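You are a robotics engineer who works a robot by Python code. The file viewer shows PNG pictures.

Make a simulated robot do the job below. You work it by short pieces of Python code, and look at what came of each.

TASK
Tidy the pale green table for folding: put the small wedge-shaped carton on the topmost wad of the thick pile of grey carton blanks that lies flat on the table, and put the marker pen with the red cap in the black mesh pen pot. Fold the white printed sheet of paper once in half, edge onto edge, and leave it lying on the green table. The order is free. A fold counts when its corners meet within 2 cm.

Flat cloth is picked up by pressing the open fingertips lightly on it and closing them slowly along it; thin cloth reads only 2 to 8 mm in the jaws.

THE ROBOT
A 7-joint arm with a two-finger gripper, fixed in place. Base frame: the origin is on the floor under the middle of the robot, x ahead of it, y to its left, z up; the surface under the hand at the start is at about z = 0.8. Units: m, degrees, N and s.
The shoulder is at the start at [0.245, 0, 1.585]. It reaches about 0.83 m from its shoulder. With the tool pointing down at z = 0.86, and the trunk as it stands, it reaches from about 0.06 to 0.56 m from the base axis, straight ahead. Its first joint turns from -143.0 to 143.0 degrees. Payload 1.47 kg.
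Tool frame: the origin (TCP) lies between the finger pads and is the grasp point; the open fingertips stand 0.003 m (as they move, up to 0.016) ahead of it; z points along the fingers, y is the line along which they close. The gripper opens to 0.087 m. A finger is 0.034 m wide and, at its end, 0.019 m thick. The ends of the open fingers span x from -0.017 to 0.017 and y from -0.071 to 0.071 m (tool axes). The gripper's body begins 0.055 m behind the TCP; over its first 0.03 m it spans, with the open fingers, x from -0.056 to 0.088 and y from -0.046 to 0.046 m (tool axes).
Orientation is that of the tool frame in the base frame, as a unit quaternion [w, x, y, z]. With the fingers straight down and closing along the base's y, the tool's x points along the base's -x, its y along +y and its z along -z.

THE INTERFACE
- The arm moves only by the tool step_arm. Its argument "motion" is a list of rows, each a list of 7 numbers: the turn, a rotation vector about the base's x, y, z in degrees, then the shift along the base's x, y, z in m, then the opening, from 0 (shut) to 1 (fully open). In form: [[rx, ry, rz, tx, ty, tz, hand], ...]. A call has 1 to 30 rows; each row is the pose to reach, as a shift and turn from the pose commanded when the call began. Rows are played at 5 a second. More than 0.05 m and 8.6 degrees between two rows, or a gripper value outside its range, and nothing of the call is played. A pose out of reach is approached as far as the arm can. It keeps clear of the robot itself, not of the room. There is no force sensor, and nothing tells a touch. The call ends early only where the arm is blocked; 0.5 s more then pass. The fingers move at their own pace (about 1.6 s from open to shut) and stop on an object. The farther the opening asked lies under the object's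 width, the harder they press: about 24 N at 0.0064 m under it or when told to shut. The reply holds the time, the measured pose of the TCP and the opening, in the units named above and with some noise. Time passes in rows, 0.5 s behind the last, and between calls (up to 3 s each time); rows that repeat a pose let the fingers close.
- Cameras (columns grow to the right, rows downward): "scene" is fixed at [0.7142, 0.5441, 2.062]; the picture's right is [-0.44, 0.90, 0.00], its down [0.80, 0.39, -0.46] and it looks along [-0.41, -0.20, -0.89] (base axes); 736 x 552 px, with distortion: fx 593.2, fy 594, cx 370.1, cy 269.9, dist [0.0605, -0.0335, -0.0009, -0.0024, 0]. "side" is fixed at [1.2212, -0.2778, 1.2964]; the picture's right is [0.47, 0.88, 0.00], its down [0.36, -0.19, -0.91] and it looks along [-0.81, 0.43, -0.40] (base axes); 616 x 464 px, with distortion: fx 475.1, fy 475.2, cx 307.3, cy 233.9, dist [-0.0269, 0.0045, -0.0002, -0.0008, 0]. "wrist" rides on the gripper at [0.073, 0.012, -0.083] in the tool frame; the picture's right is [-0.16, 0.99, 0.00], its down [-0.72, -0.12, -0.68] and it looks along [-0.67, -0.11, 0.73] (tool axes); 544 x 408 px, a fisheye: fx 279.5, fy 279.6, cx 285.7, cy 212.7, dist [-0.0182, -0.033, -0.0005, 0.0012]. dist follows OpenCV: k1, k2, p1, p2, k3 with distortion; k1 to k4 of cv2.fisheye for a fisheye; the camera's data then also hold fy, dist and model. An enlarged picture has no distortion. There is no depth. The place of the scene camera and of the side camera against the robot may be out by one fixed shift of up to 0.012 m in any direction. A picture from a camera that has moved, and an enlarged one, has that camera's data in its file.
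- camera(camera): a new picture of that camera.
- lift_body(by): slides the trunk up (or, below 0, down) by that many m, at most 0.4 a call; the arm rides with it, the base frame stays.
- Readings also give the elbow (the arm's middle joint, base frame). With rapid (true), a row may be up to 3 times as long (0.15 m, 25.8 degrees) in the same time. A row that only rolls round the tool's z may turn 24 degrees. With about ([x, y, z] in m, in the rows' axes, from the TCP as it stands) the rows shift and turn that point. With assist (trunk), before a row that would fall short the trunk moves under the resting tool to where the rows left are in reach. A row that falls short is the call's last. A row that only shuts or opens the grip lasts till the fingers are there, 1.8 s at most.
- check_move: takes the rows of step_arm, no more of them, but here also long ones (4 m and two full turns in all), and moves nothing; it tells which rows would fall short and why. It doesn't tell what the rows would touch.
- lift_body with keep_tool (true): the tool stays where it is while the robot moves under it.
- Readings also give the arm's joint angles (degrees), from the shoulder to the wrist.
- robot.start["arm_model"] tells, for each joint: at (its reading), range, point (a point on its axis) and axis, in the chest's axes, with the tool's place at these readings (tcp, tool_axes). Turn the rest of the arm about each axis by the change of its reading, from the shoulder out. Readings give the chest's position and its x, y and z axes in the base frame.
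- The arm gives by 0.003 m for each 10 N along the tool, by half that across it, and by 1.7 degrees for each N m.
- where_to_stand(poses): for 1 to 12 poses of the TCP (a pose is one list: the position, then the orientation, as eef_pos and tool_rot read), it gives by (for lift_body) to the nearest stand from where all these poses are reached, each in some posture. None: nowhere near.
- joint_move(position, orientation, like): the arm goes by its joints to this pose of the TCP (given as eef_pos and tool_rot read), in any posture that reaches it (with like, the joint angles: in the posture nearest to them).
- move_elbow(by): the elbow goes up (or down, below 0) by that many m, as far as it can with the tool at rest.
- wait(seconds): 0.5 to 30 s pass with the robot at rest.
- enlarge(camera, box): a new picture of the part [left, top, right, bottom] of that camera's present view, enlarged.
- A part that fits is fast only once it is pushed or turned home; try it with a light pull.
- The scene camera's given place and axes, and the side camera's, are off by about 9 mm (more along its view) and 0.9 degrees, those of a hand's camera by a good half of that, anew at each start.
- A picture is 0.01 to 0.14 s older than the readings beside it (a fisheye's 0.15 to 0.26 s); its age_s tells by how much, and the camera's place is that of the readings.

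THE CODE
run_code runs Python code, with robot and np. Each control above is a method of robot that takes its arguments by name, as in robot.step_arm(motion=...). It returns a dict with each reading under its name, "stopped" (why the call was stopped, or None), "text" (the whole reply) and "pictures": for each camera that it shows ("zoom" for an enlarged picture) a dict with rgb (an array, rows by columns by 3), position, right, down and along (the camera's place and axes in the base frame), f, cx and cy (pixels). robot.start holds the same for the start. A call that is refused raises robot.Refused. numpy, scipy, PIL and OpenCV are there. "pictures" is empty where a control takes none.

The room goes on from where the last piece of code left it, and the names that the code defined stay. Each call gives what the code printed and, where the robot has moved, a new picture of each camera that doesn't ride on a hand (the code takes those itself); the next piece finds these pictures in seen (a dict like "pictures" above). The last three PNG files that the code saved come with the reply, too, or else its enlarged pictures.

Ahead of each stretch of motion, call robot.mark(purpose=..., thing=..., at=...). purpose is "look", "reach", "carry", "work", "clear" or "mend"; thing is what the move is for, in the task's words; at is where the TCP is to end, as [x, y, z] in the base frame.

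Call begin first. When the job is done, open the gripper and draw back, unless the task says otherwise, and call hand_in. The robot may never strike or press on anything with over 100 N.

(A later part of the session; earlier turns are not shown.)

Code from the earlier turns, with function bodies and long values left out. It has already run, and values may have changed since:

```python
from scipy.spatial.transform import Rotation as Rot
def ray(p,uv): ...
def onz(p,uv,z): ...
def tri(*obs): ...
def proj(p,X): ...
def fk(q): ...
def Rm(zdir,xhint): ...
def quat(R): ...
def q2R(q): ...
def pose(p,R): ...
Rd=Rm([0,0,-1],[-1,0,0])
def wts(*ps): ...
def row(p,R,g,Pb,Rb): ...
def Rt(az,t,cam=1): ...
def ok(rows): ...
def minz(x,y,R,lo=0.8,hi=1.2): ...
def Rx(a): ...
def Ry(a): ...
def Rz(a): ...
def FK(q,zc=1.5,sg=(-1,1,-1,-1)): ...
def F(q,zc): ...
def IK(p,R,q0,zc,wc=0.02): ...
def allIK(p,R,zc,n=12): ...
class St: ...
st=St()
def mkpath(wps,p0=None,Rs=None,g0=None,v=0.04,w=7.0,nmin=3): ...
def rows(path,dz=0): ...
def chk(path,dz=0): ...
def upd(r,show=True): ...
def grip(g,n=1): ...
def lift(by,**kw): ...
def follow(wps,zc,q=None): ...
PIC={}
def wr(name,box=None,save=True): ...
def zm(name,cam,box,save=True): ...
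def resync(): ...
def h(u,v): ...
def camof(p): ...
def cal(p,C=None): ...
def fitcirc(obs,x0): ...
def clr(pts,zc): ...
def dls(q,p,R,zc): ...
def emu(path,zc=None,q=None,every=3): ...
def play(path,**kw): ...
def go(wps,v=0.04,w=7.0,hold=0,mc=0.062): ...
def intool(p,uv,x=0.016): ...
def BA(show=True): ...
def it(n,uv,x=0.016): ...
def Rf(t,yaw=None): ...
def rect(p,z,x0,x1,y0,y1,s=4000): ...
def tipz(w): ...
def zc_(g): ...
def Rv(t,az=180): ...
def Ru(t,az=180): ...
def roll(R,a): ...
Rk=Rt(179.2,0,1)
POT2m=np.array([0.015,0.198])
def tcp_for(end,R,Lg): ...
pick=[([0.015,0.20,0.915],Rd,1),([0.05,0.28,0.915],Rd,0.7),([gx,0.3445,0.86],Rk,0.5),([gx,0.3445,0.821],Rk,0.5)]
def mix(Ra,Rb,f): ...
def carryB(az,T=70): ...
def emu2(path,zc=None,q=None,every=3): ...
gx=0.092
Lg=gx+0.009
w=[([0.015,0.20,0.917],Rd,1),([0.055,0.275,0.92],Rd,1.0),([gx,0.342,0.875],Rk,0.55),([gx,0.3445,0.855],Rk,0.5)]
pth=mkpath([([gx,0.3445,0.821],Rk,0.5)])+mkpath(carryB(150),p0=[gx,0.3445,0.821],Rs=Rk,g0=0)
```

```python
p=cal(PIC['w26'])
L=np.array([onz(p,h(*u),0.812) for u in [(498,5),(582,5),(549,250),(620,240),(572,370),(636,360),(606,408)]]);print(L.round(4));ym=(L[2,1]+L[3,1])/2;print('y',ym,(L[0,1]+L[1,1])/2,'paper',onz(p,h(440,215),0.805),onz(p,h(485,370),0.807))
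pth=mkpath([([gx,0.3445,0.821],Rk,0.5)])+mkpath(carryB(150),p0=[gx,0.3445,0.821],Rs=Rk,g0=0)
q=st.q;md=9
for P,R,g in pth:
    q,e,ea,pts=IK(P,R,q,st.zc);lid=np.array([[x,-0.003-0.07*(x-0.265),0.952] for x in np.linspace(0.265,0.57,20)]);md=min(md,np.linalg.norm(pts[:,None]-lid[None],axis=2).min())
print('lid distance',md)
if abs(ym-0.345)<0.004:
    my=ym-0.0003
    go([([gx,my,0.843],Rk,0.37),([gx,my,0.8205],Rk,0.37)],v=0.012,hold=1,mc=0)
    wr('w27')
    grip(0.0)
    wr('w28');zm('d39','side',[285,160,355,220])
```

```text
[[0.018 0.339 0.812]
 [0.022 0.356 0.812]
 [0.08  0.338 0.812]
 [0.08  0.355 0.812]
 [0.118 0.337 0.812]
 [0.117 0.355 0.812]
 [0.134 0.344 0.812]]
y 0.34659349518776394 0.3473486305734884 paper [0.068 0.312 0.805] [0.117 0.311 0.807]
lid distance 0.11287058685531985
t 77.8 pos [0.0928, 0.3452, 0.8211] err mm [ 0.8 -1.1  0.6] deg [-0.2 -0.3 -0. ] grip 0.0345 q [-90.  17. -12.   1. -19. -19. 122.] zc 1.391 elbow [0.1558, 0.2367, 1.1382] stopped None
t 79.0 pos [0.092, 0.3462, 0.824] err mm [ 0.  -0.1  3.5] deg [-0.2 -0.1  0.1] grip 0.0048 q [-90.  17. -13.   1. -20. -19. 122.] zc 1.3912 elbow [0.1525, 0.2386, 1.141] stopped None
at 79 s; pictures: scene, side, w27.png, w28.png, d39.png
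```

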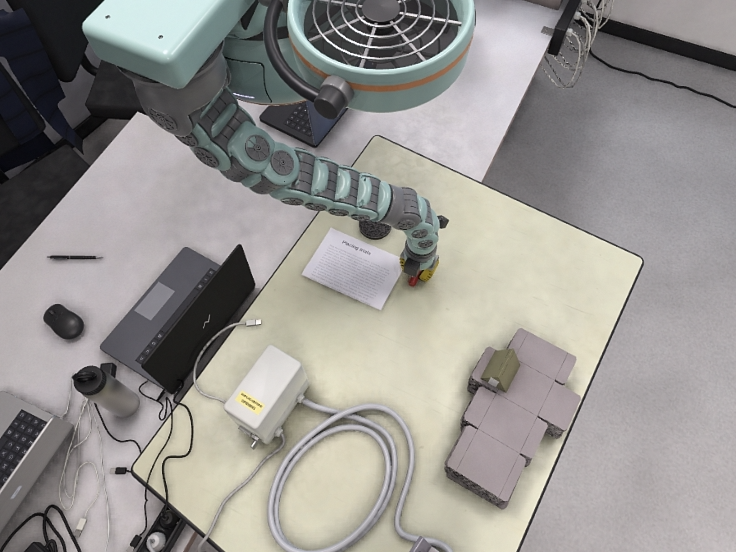

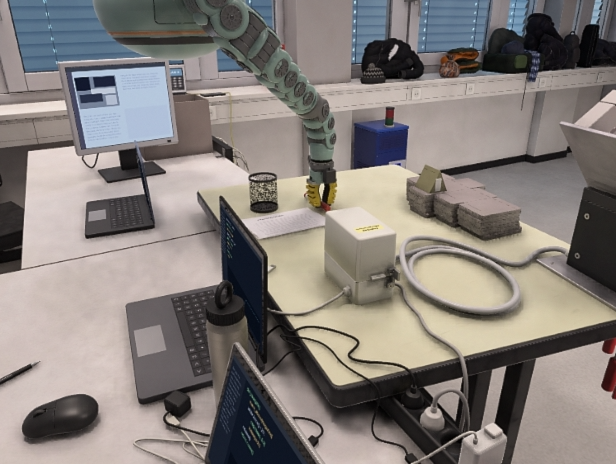

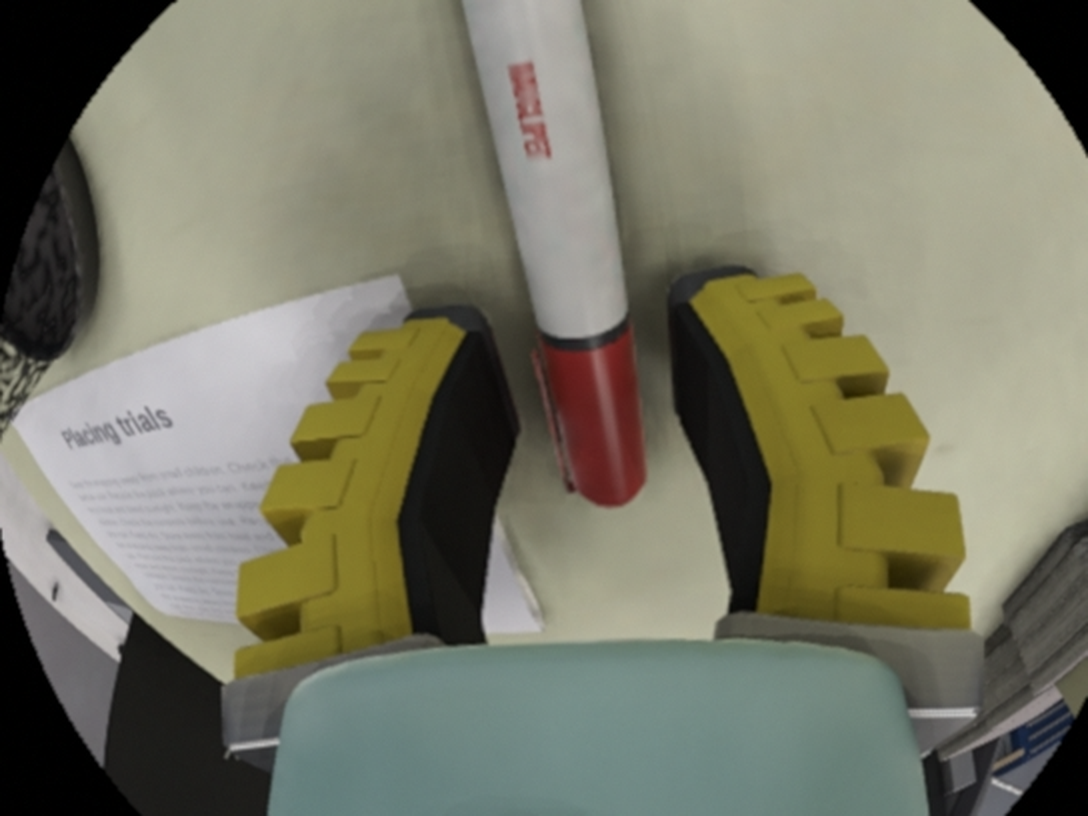

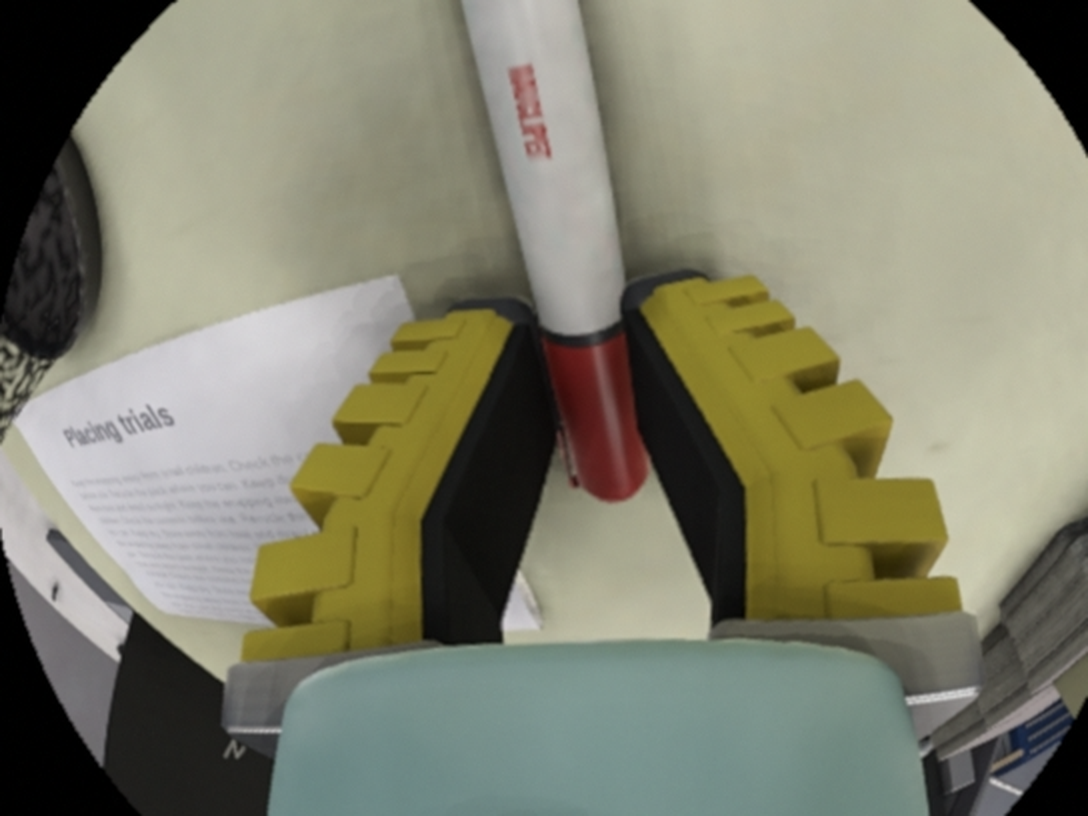

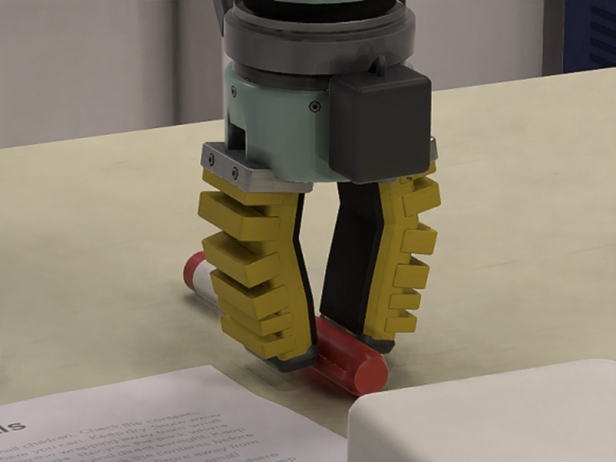

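```python
robot.mark(purpose='carry',thing='marker pen with the red cap',at=[0.008,0.202,0.93])
go([([gx+0.002,0.341,0.86],Rk,0.0)],v=0.015,mc=0)
wr('w29');zm('d40','side',[285,145,355,215])
```

```text
t 80.6 pos [0.0956, 0.3405, 0.8609] err mm [ 1.6 -0.5  0.9] deg [ 0.  0. -0.] grip 0.0001 q [-61.  16. -28.  -2. -38. -20. 131.] zc 1.3905 elbow [0.18, 0.2428, 1.1691] stopped None
at 81 s; pictures: scene, side, w29.png, d40.png
```

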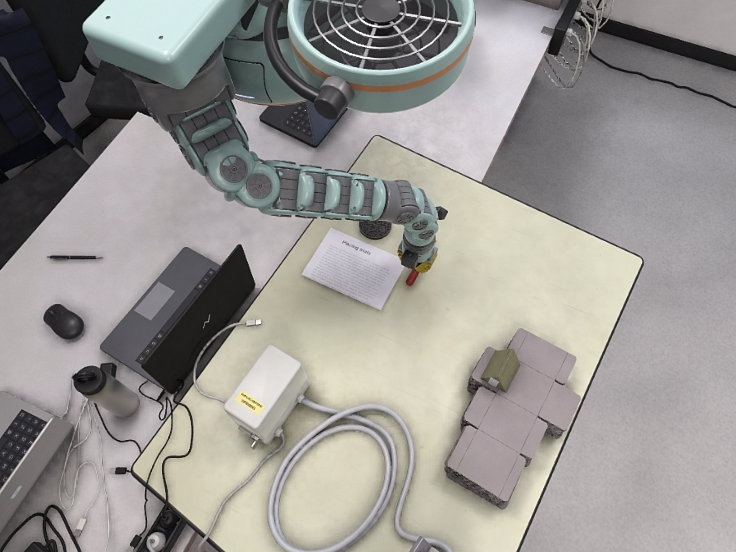

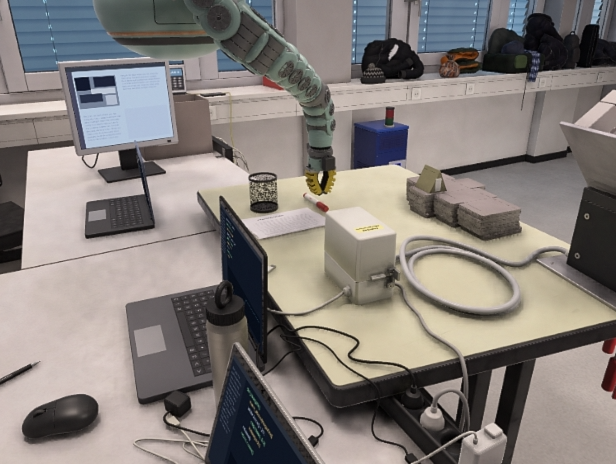

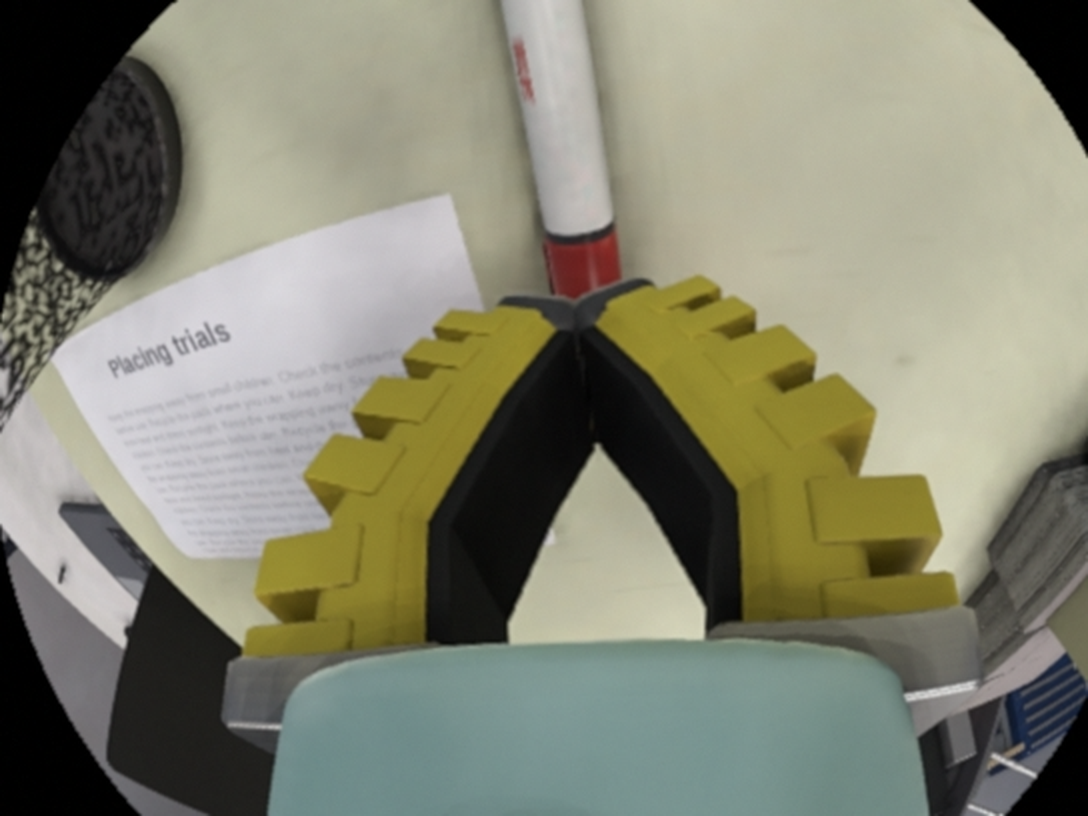

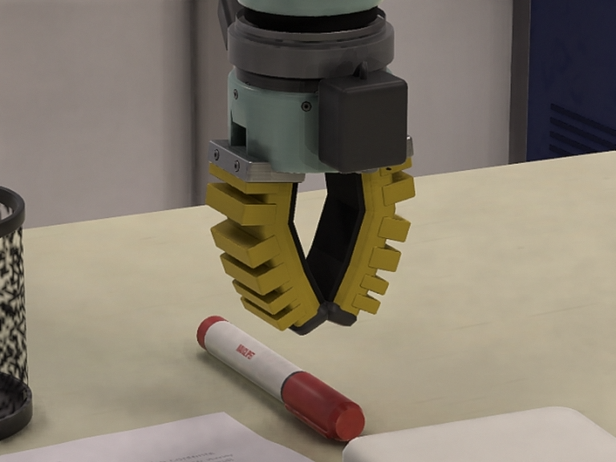

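```python
p=cal(PIC['w29']);a=cal(PIC['d40'])
L=np.array([onz(p,h(*u),0.812) for u in [(502,5),(584,5),(546,232),(614,222)]]);print(L.round(4))
s=cal(zm('s37','scene',[380,200,470,300]))
print(onz(a,(207,331),0.8115),onz(a,(349,423),0.8115))
my=(L[2,1]+L[3,1])/2
for gx in (0.092,0.064):
  for dz in (0.0,0.045):
    Lg=gx+0.009
    w=[([gx,my,0.8165],Rk,0.37)];c=carryB(150)
    sh=lambda ws:[(np.array(P)+[0,0,dz],R,g) for P,R,g in ws]
    pth=mkpath(sh(w))+mkpath(sh(c),p0=sh(w)[0][0],Rs=Rk,g0=0)
    print(gx,dz,len(pth),chk(pth)[:200])
```

```text
[[0.022 0.335 0.812]
 [0.025 0.353 0.812]
 [0.081 0.334 0.812]
 [0.081 0.351 0.812]]
[-0.005  0.341  0.811] [0.131 0.338 0.811]
0.092 0.0 35 every row is in reach
0.092 0.045 35 would fall short: row 21, 22, 23, 24, 25, 26, 27, 28, 29, 30 (row 21: joint 4 at its end (1 is at the shoulder); short by 0.004 m and 3.0 degrees; another posture of the arm reaches the last pose; wit
0.064 0.0 35 would fall short: row 11, 12, 13, 14, 15, 16, 17, 18, 19, 20, 21, 22, 23, 24, 25, 26, 27, 28, 29, 30 (row 11: joint 3, 4 at its end (1 is at the shoulder); short by 0.01 m and 7.0 degrees; another pos
0.064 0.045 35 would fall short: row 22, 23, 24, 25, 26, 27, 28, 29, 30 (row 22: joint 3, 4 at its end (1 is at the shoulder); short by 0.025 m and 15.0 degrees; another posture of the arm reaches the last pose; wit
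at 81 s; pictures: scene, side, s37.png
```

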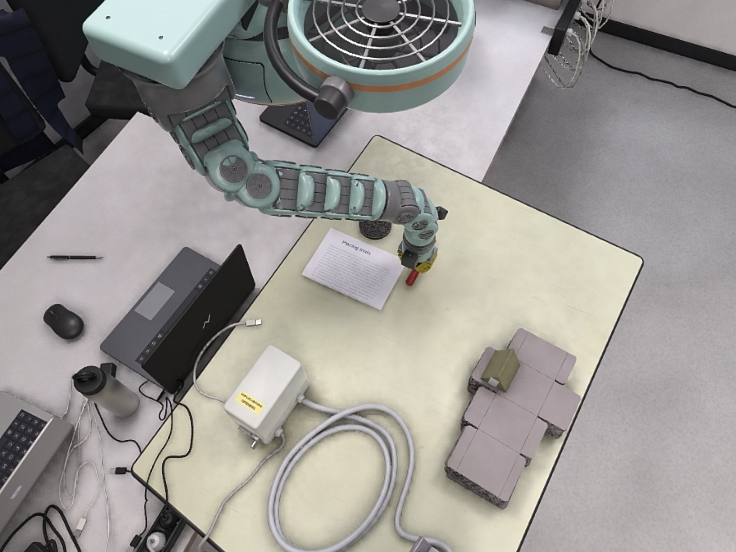

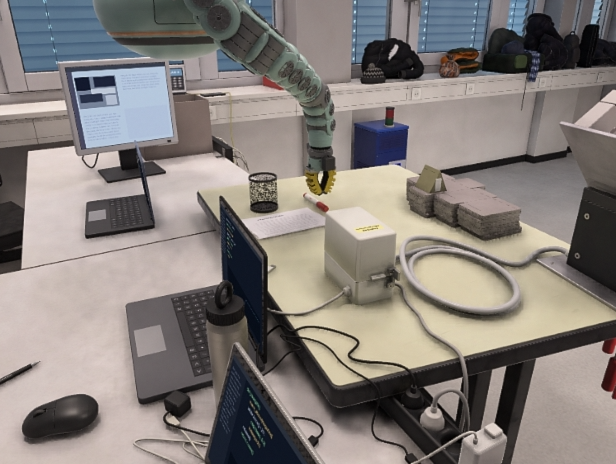

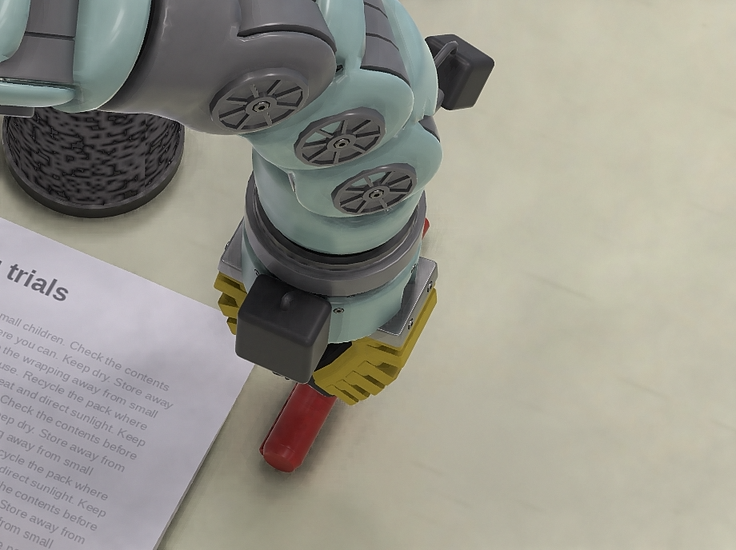

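```python
gx=0.028;Lg=-(0.131-gx);my=0.3432;Rk=Rt(179.0,0,1)
def carryA(az,T=70,z0=0.906):
    hd=np.array([np.cos(np.radians(az)),np.sin(np.radians(az)),0]);Re=Rv(T,az)
    return [([0.045,0.315,max(0.95,z0+0.02)],mix(Rk,Re,0.15),0),([0.04,0.27,1.0],mix(Rk,Re,0.6),0),(tcp_for([*(POT2m+hd[:2]*0.003),0.92],Re,Lg),Re,0),(tcp_for([*(POT2m-hd[:2]*0.015),0.832],Re,Lg),Re,0)]
for zr in (0.861,0.875):
  for up in (0.075,0.10,0.13):
    for az in (150,135):
        net=(0.8165-zr)+up
        w=[([gx,my,zr],Rk,0.4)];c=[(np.array(P)-[0,0,net],R,g) for P,R,g in carryA(az,z0=0.8165+up)]
        pth=mkpath(w)+mkpath(c,p0=w[0][0],Rs=Rk,g0=0)
        print(zr,up,az,len(pth),chk(pth)[:130])
```

```text
0.861 0.075 150 21 every row is in reach
0.861 0.075 135 21 every row is in reach
0.861 0.1 150 20 every row is in reach
0.861 0.1 135 21 every row is in reach
0.861 0.13 150 20 every row is in reach
0.861 0.13 135 21 every row is in reach
0.875 0.075 150 21 every row is in reach
0.875 0.075 135 21 every row is in reach
0.875 0.1 150 20 every row is in reach
0.875 0.1 135 21 every row is in reach
0.875 0.13 150 20 every row is in reach
0.875 0.13 135 21 every row is in reach
at 81 s; pictures: scene, side
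```

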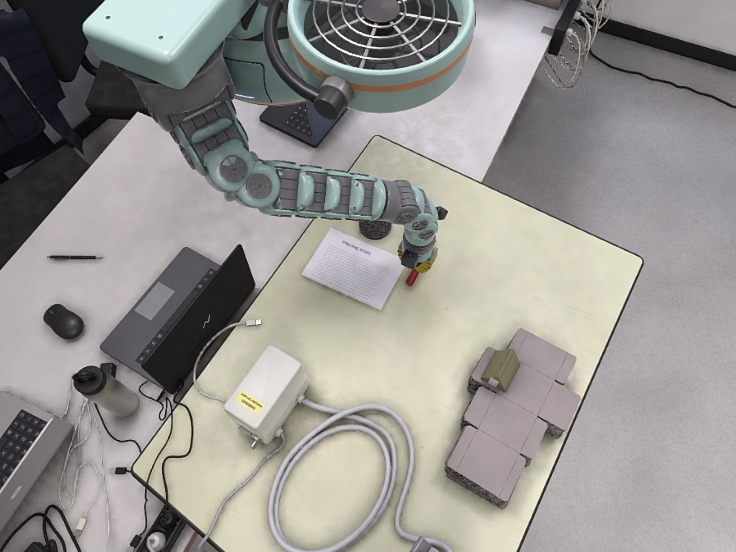

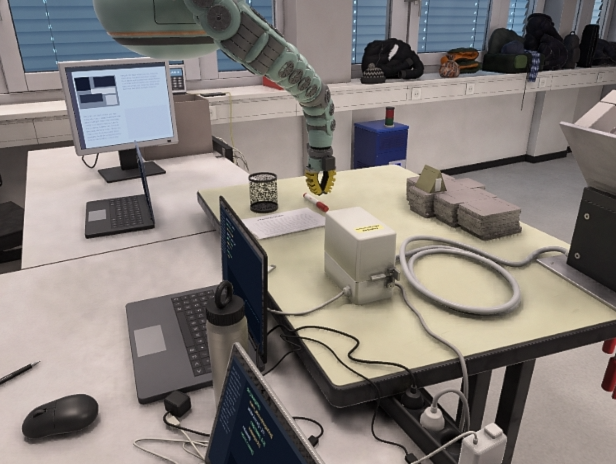

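```python
robot.mark(purpose='mend',thing='marker pen with the red cap',at=[gx,my,0.8165])
r=go([([gx,my,0.868],Rk,0.42)],v=0.025,mc=0)
if r and not r['stopped']:
    lift(-0.042)
    wr('w30');zm('d41','side',[280,160,350,220])
```

```text
t 82.1 pos [0.0273, 0.3413, 0.8697] err mm [-0.7 -1.9  1.7] deg [-0.3  0.1  0.2] grip 0.0378 q [-92.  18. -18.   2. -22. -22. 131.] zc 1.3905 elbow [0.1155, 0.2393, 1.1657] stopped None
t 83.2 pos [0.0287, 0.3431, 0.827] err mm [ 0.7 -0.1  1. ] deg [-0.3  0.   0.2] grip 0.0378 q [-93.  17. -17.   2. -22. -22. 130.] zc 1.3514 elbow [0.1148, 0.2364, 1.1234] stopped None
at 83 s; pictures: scene, side, w30.png, d41.png
```

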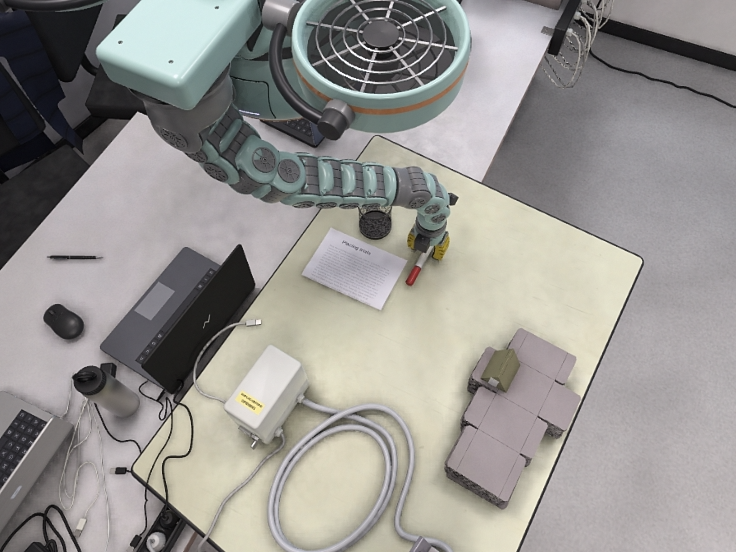

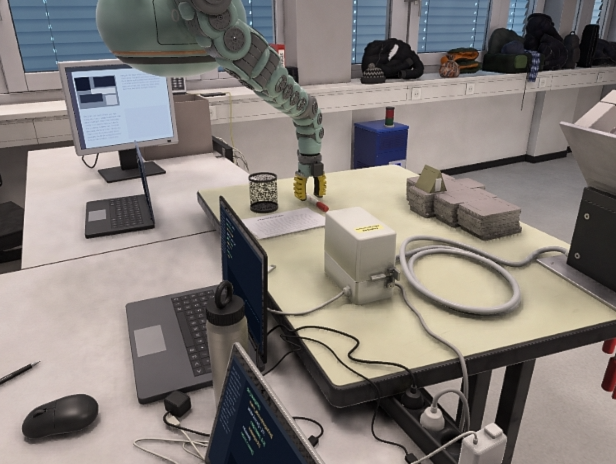

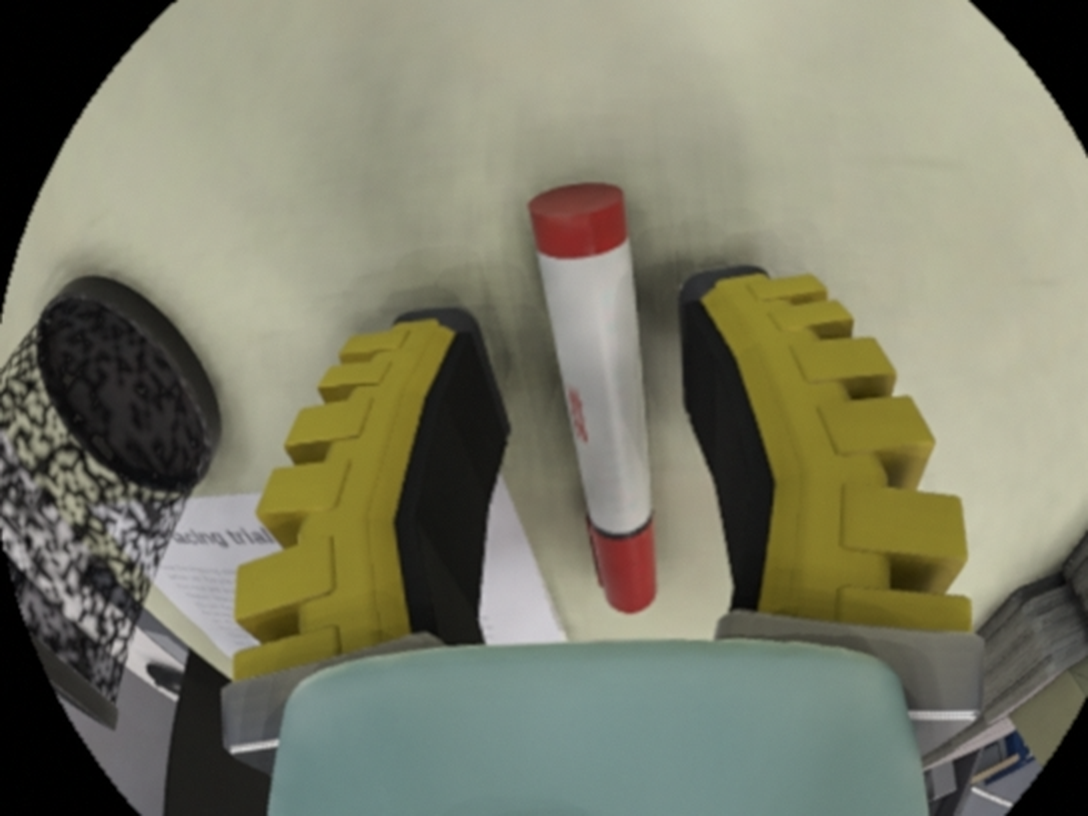

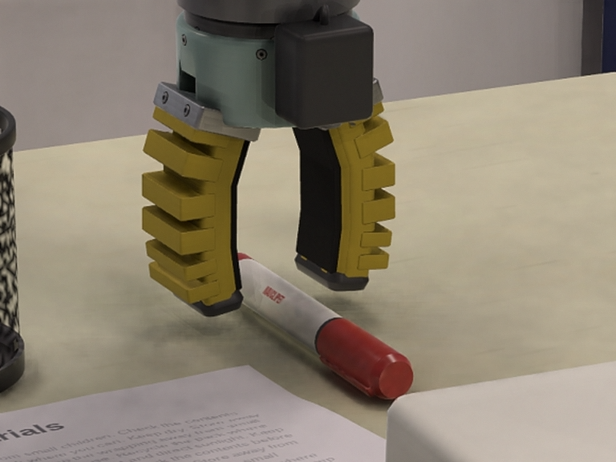

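```python
p=cal(PIC['w30']);L=np.array([onz(p,h(*u),0.8108) for u in [(538,250),(628,238),(590,520),(652,516)]]);print(L.round(4))
my=(L[0,1]+L[1,1])/2*0.7+0.3*(L[2,1]+L[3,1])/2;print(my)
r=go([([gx,my,0.815],Rk,0.42)],v=0.008,hold=1,mc=0)
if r and not r['stopped']:
    grip(0.10)
    wr('w31');zm('d42','side',[280,160,350,220])
```

```text
[[0.005 0.337 0.811]
 [0.005 0.354 0.811]
 [0.088 0.334 0.811]
 [0.09  0.352 0.811]]
0.3446185033938024
t 84.3 pos [0.0283, 0.3449, 0.8158] err mm [0.3 0.3 0.8] deg [-0.2  0.1  0.2] grip 0.0378 q [-102.   18.  -12.    1.  -14.  -21.  129.] zc 1.3514 elbow [0.1091, 0.2433, 1.1246] stopped None
t 85.9 pos [0.0283, 0.345, 0.8162] err mm [0.3 0.4 1.2] deg [-0.2  0.1 -0.1] grip 0.0148 q [-102.   18.  -12.    1.  -14.  -21.  129.] zc 1.3514 elbow [0.1104, 0.2439, 1.1231] stopped None
at 86 s; pictures: scene, side, w31.png, d42.png
```

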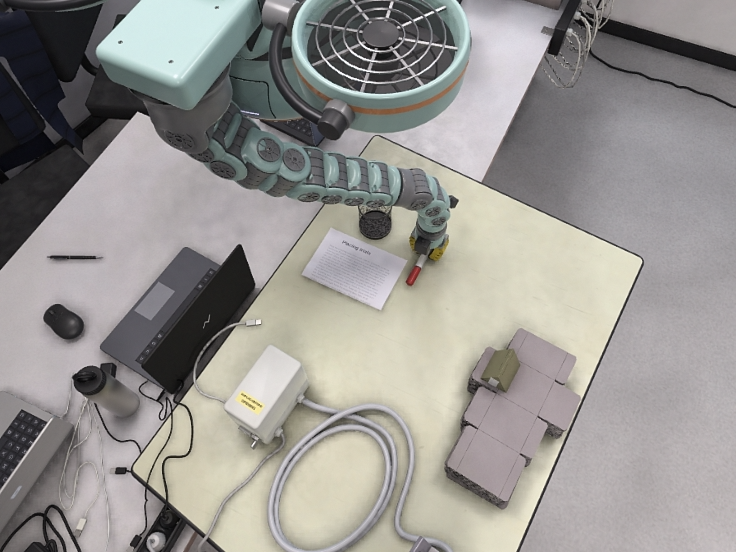

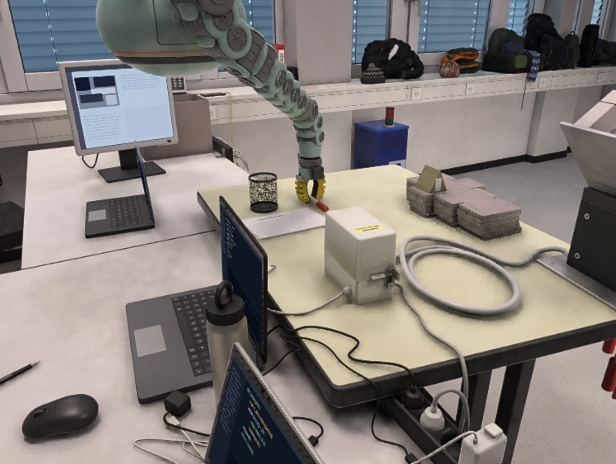

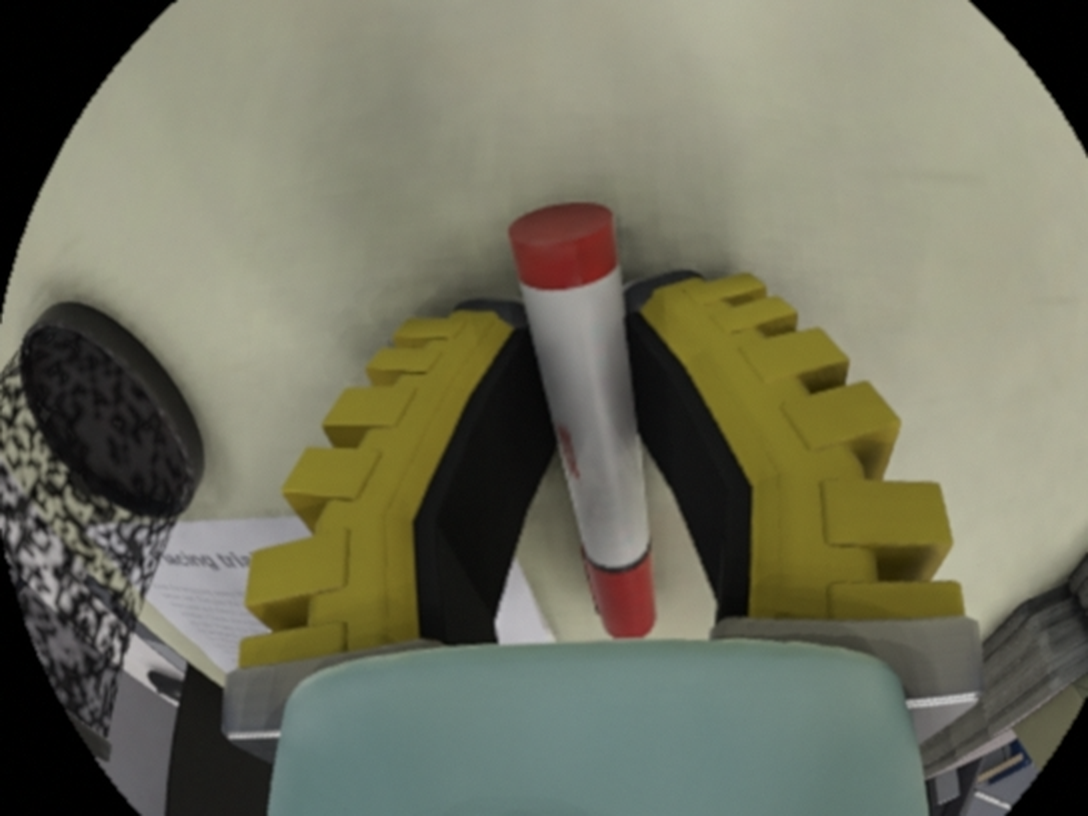

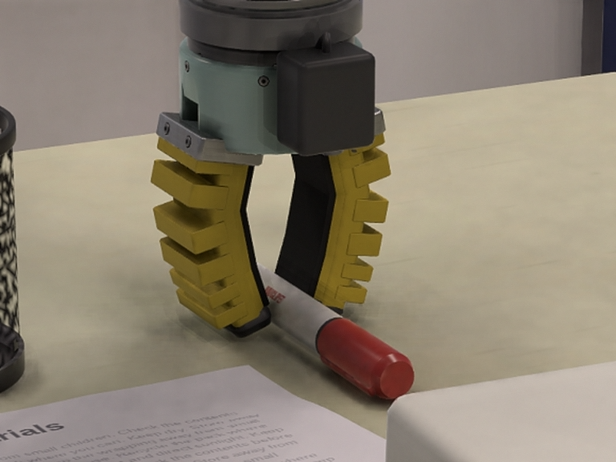

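```python
up=0.085
c=[(np.array(P)-[0,0,up],R,0.1) for P,R,g in carryA(145,z0=0.816+up)]
t=chk(mkpath(c));print(t)
robot.mark(purpose='carry',thing='marker pen with the red cap',at=[0.008,0.202,0.93])
if 'every' in t:
    lift(up)
    wr('w32');zm('d43','side',[280,125,360,200])
```

```text
every row is in reach
t 87.5 pos [0.0282, 0.3449, 0.9003] err mm [0.2 0.3 0.3] deg [-0.2  0.1 -0.1] grip 0.0134 q [-100.   18.  -13.    1.  -16.  -21.  130.] zc 1.4337 elbow [0.1112, 0.2415, 1.2065] stopped None
at 88 s; pictures: scene, side, w32.png, d43.png
```

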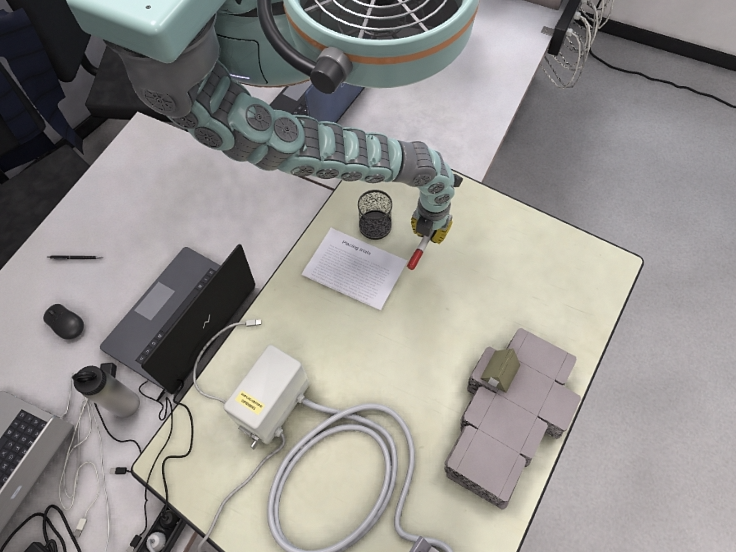

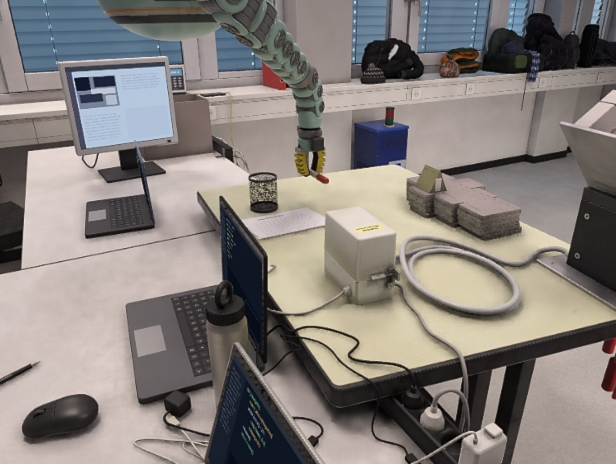

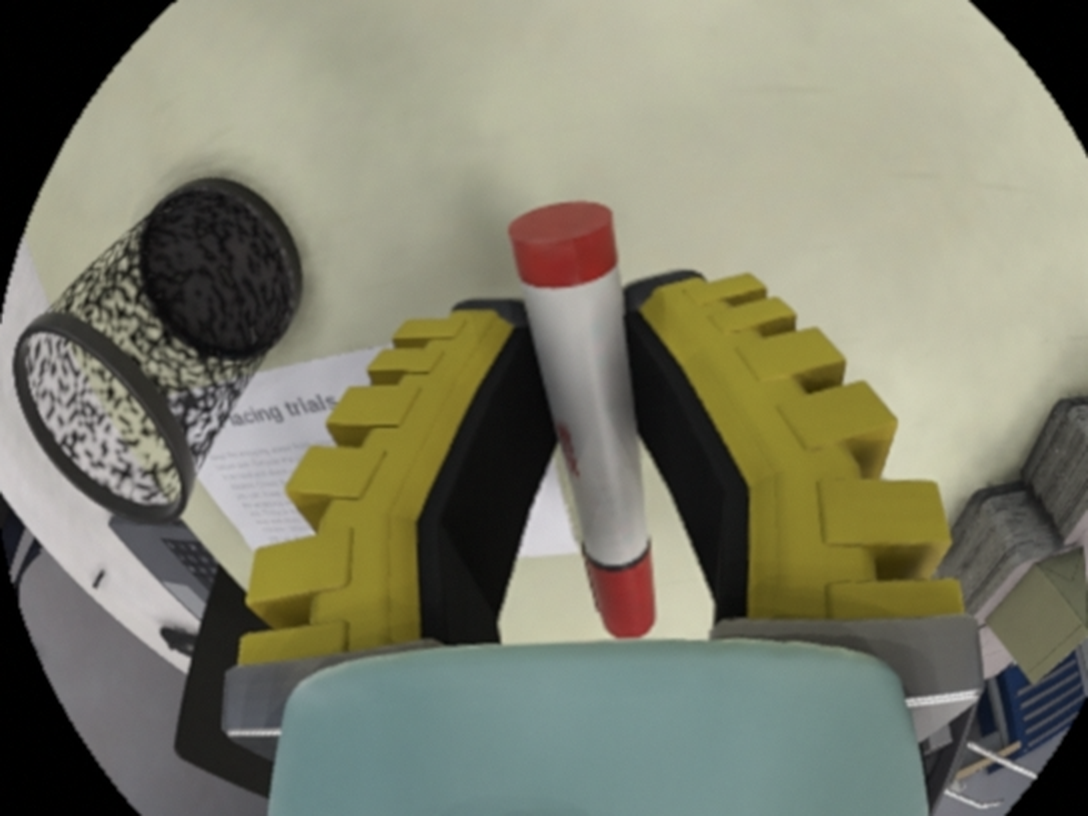

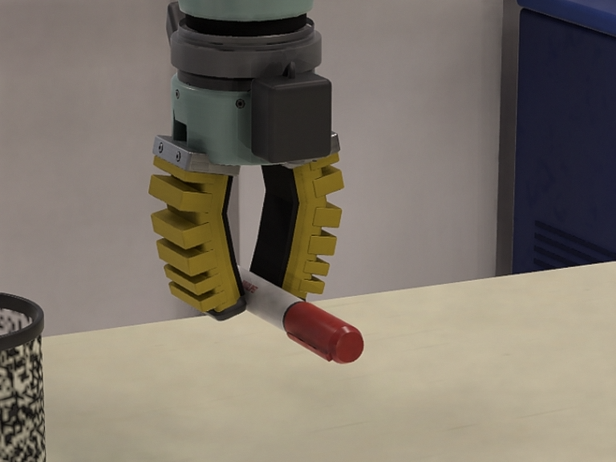

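```python
def tcp_for(end,R,Lg): return np.array(end)-R@np.array([Lg,0,0.006])
AZ=145;hd=np.array([np.cos(np.radians(AZ)),np.sin(np.radians(AZ)),0]);Re=Rv(70,AZ)
c=[(np.array(P),R,0.1) for P,R,g in carryA(AZ,z0=0.9)]
pth=mkpath(c[:3],w=7);full=pth+mkpath(c[3:],p0=c[2][0],Rs=Re,g0=0.1,v=0.02)
t=chk(full);print(t);emu2(full)
for P,R,g in pth[::2]: e=P+R@[Lg,0,0.006];print(e.round(3),np.linalg.norm(e[:2]-POT2m).round(3))
if 'every' in t:
    play(pth)
    wr('w33');zm('d44','side',[205,95,335,230]);zm('s38','scene',[310,140,430,250])
```

```text
every row is in reach
2 [0.045 0.311 0.956] [-90.   4. -25.  21. -37. -30. 103.] e 0.0 clr 0.104 elbow [0.112 0.134 1.176]
5 [0.043 0.284 0.989] [-98.  -2. -24.  29. -17. -31.  98.] e 0.0 clr 0.105 elbow [0.13  0.075 1.163]
8 [0.031 0.255 1.008] [-99.  -7. -18.  32.  15. -27. 103.] e 0.0 clr 0.108 elbow [0.165 0.012 1.137]
11 [-0.008  0.22   1.018] [-103.  -11.  -20.   29.   38.  -19.   90.] e 0.0 clr 0.113 elbow [ 0.164 -0.048  1.133]
14 [-0.009  0.215  1.001] [-96. -11. -19.  27.  45. -19.  80.] e 0.0 clr 0.108 elbow [ 0.158 -0.051  1.128]
17 [0.    0.208 0.948] [-79. -10. -14.  22.  57. -20.  64.] e 0.0 clr 0.095 elbow [ 0.159 -0.041  1.107]
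19 [0.003 0.206 0.931] [-75. -10. -12.  20.  61. -20.  59.] e 0.0 clr 0.093 elbow [ 0.163 -0.037  1.099]
[0.134 0.337 0.9  ] 0.183
[0.144 0.301 0.927] 0.165
[0.133 0.276 0.931] 0.141
[0.116 0.256 0.928] 0.116
[0.088 0.234 0.924] 0.081
[0.04  0.211 0.921] 0.028
[0.013 0.2   0.92 ] 0.003
t 91.7 pos [-0.0119, 0.2156, 1.0206] err mm [-0.2 -1.1  1.8] deg [ 0.  -0.1 -0.4] grip 0.0134 q [-92. -13. -28.  28.  31. -23.  72.] zc 1.4362 elbow [0.1279, -0.0435, 1.1606] stopped None
at 92 s; pictures: scene, side, w33.png, d44.png, s38.png
```

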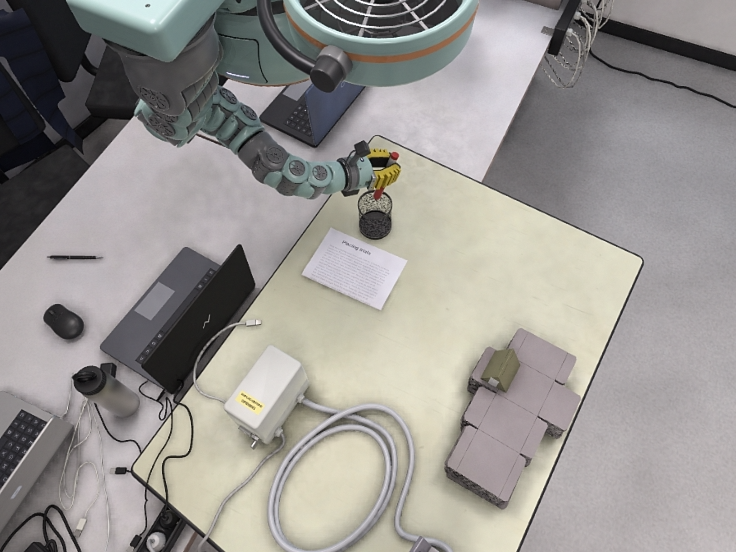

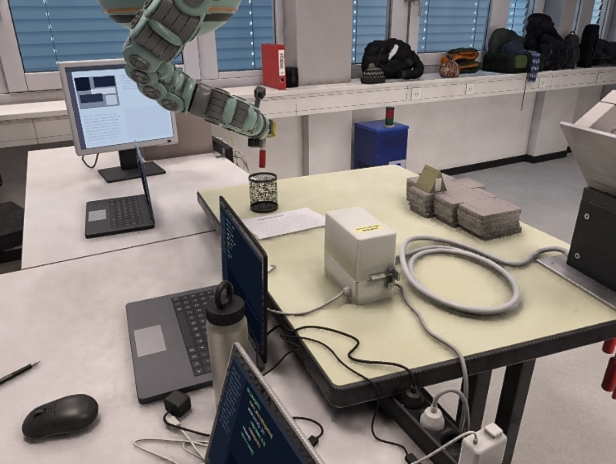

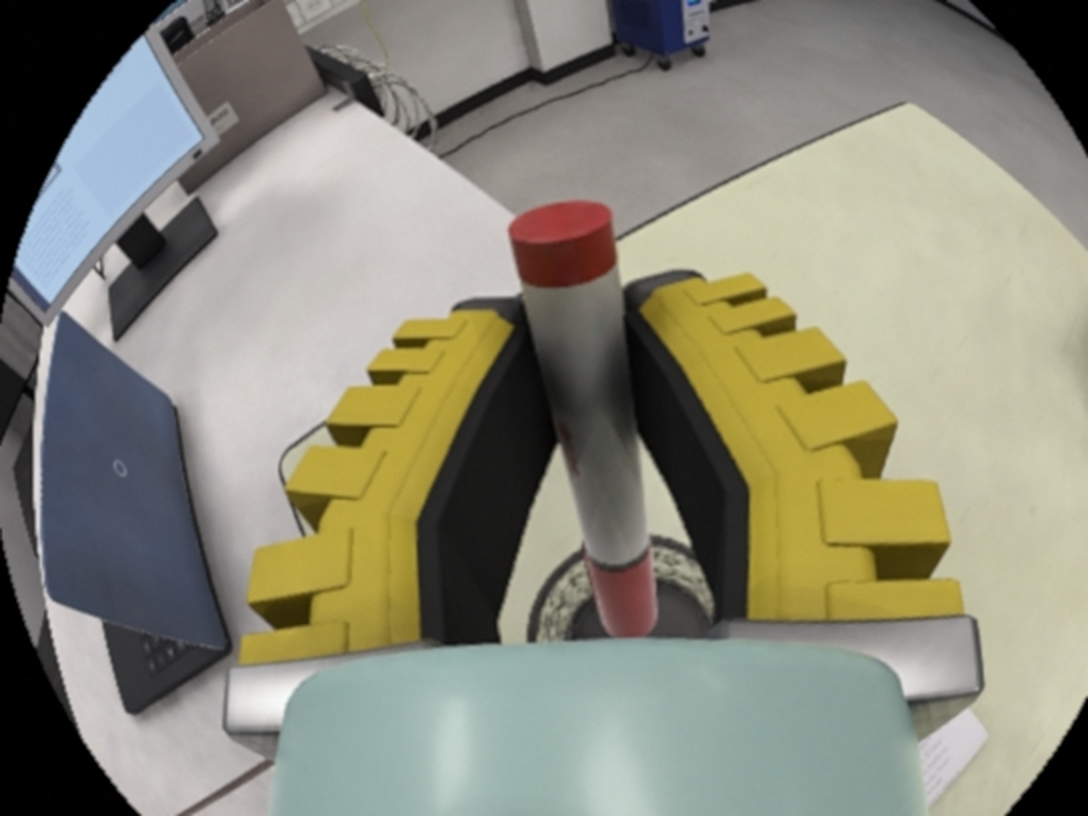

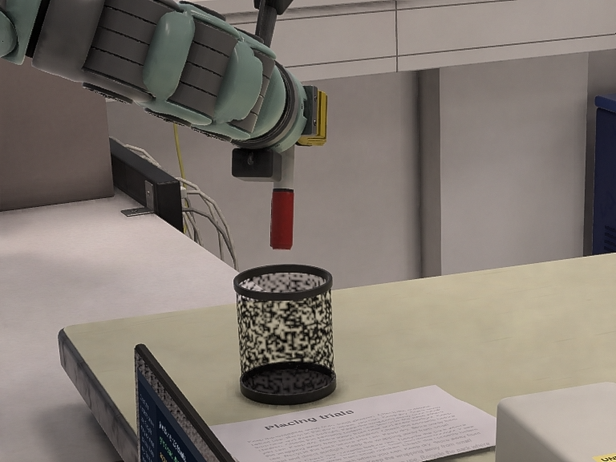

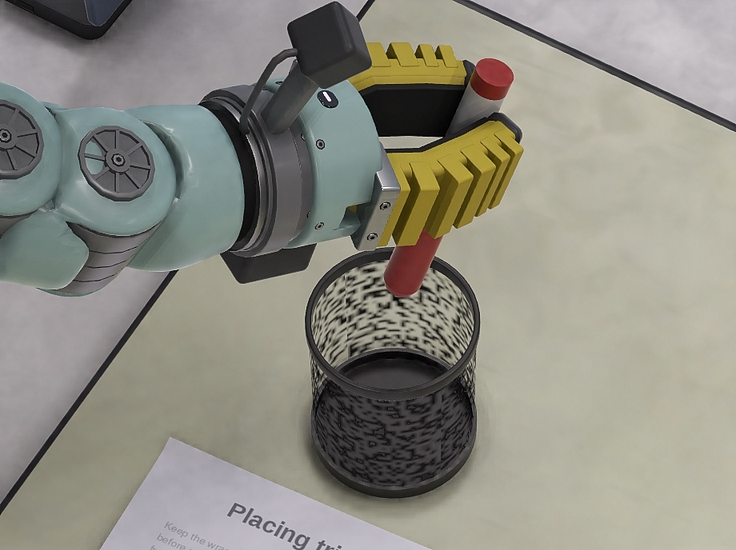

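```python
a,b=cal(PIC['d44']),cal(PIC['s38'])
print('end',tri((a,(281,247)),(b,(402,283))),'rim',tri((a,(283,280)),(b,(393,323))))
Pe=tcp_for([*(POT2m-hd[:2]*0.018),0.830],Re,Lg);print(Pe)
ret=[(Pe-hd*0.04+[0,0,0.03],Re,0.45),(Pe-hd*0.06+[0,0,0.09],Re,1.0)]
pth=mkpath([(Pe,Re,0.1)],v=0.02);t=chk(pth+mkpath(ret,p0=Pe,g0=0.45));print(t)
if 'every' in t:
    play(pth)
    zm('d45','side',[215,130,315,225]);zm('s39','scene',[320,160,420,250])
```

```text
end (array([0.009, 0.2  , 0.924]), [0.0001, 0.0001]) rim (array([0.015, 0.198, 0.898]), [0.0, 0.0])
[0.006 0.205 0.929]
every row is in reach
t 93.5 pos [0.005, 0.2046, 0.9291] err mm [-0.5 -0.   0.3] deg [-0.1 -0.1 -0.2] grip 0.0134 q [-71. -10. -12.  20.  59. -21.  57.] zc 1.4339 elbow [0.1598, -0.0389, 1.1035] stopped None
at 93 s; pictures: scene, side, d45.png, s39.png
```

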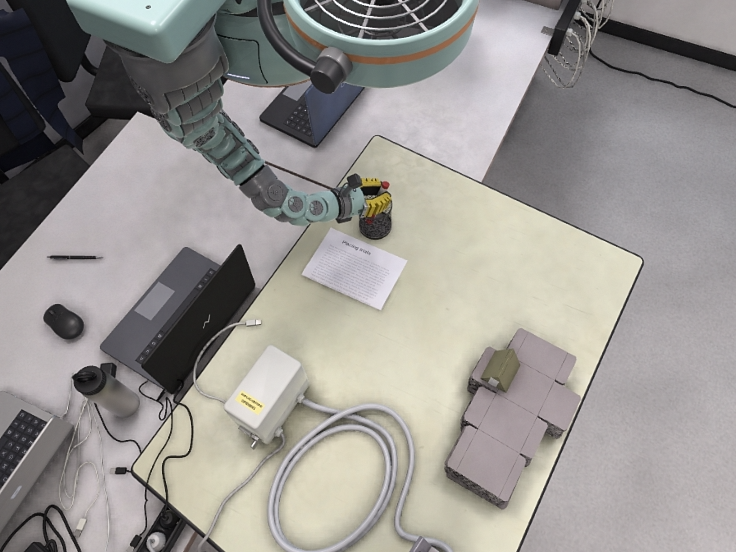

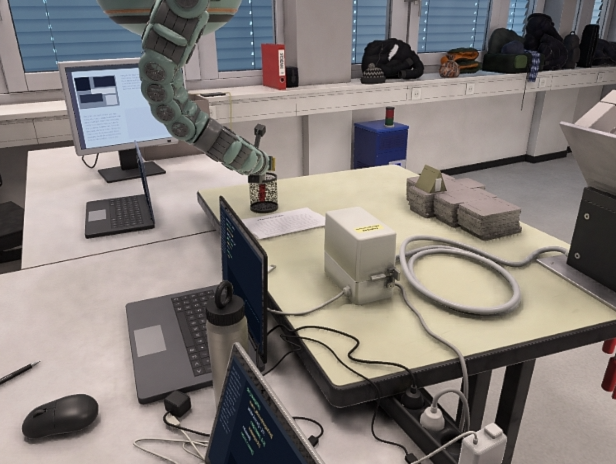

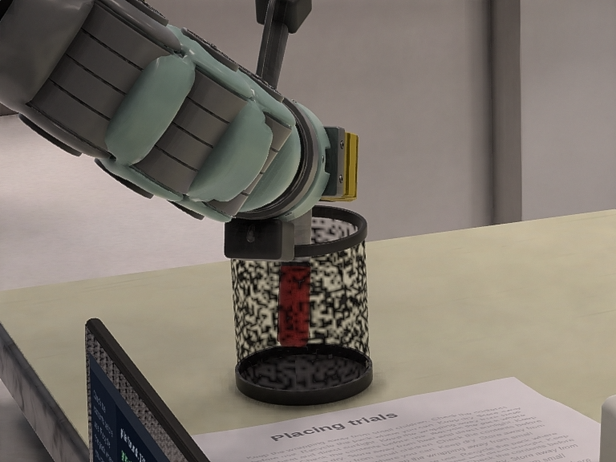

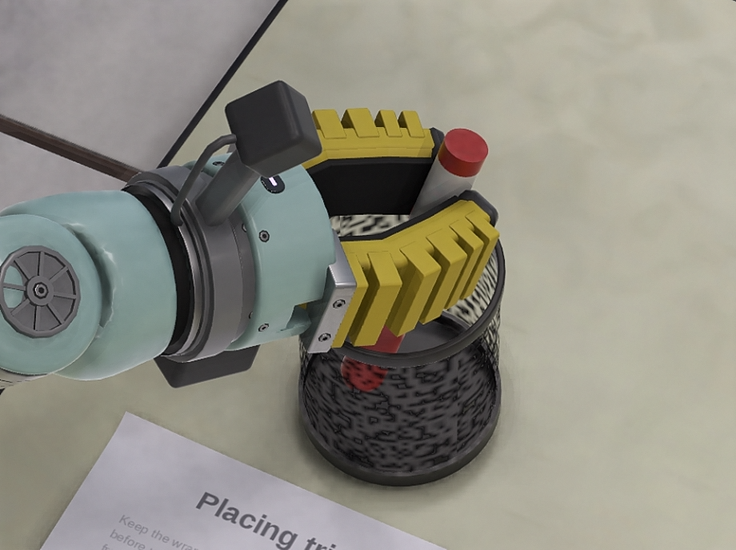

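```python
robot.mark(purpose='clear',thing='marker pen with the red cap',at=[float(v) for v in ret[-1][0]])
pth=[(st.p,st.R,0.45)]+mkpath(ret,g0=0.45,v=0.025)
print(chk(pth),emu2(pth,every=0))
play(pth)
zm('d46','side',[215,140,345,250]);zm('s40','scene',[285,165,455,320]);zm('d47','side',[385,145,535,255])
```

```text
every row is in reach (array([-90.341, -15.295,  -5.454,  31.157,  65.815, -19.648,  88.155]), np.float64(0.09102948194666471))
t 96.2 pos [0.0563, 0.1697, 1.0189] err mm [ 1.6 -0.5  0.1] deg [-0.2 -0.2 -0.1] grip 0.0871 q [-71. -17. -13.  32.  53. -28.  76.] zc 1.4335 elbow [0.1567, -0.0878, 1.145] stopped None
at 96 s; pictures: scene, side, d46.png, s40.png, d47.png
```

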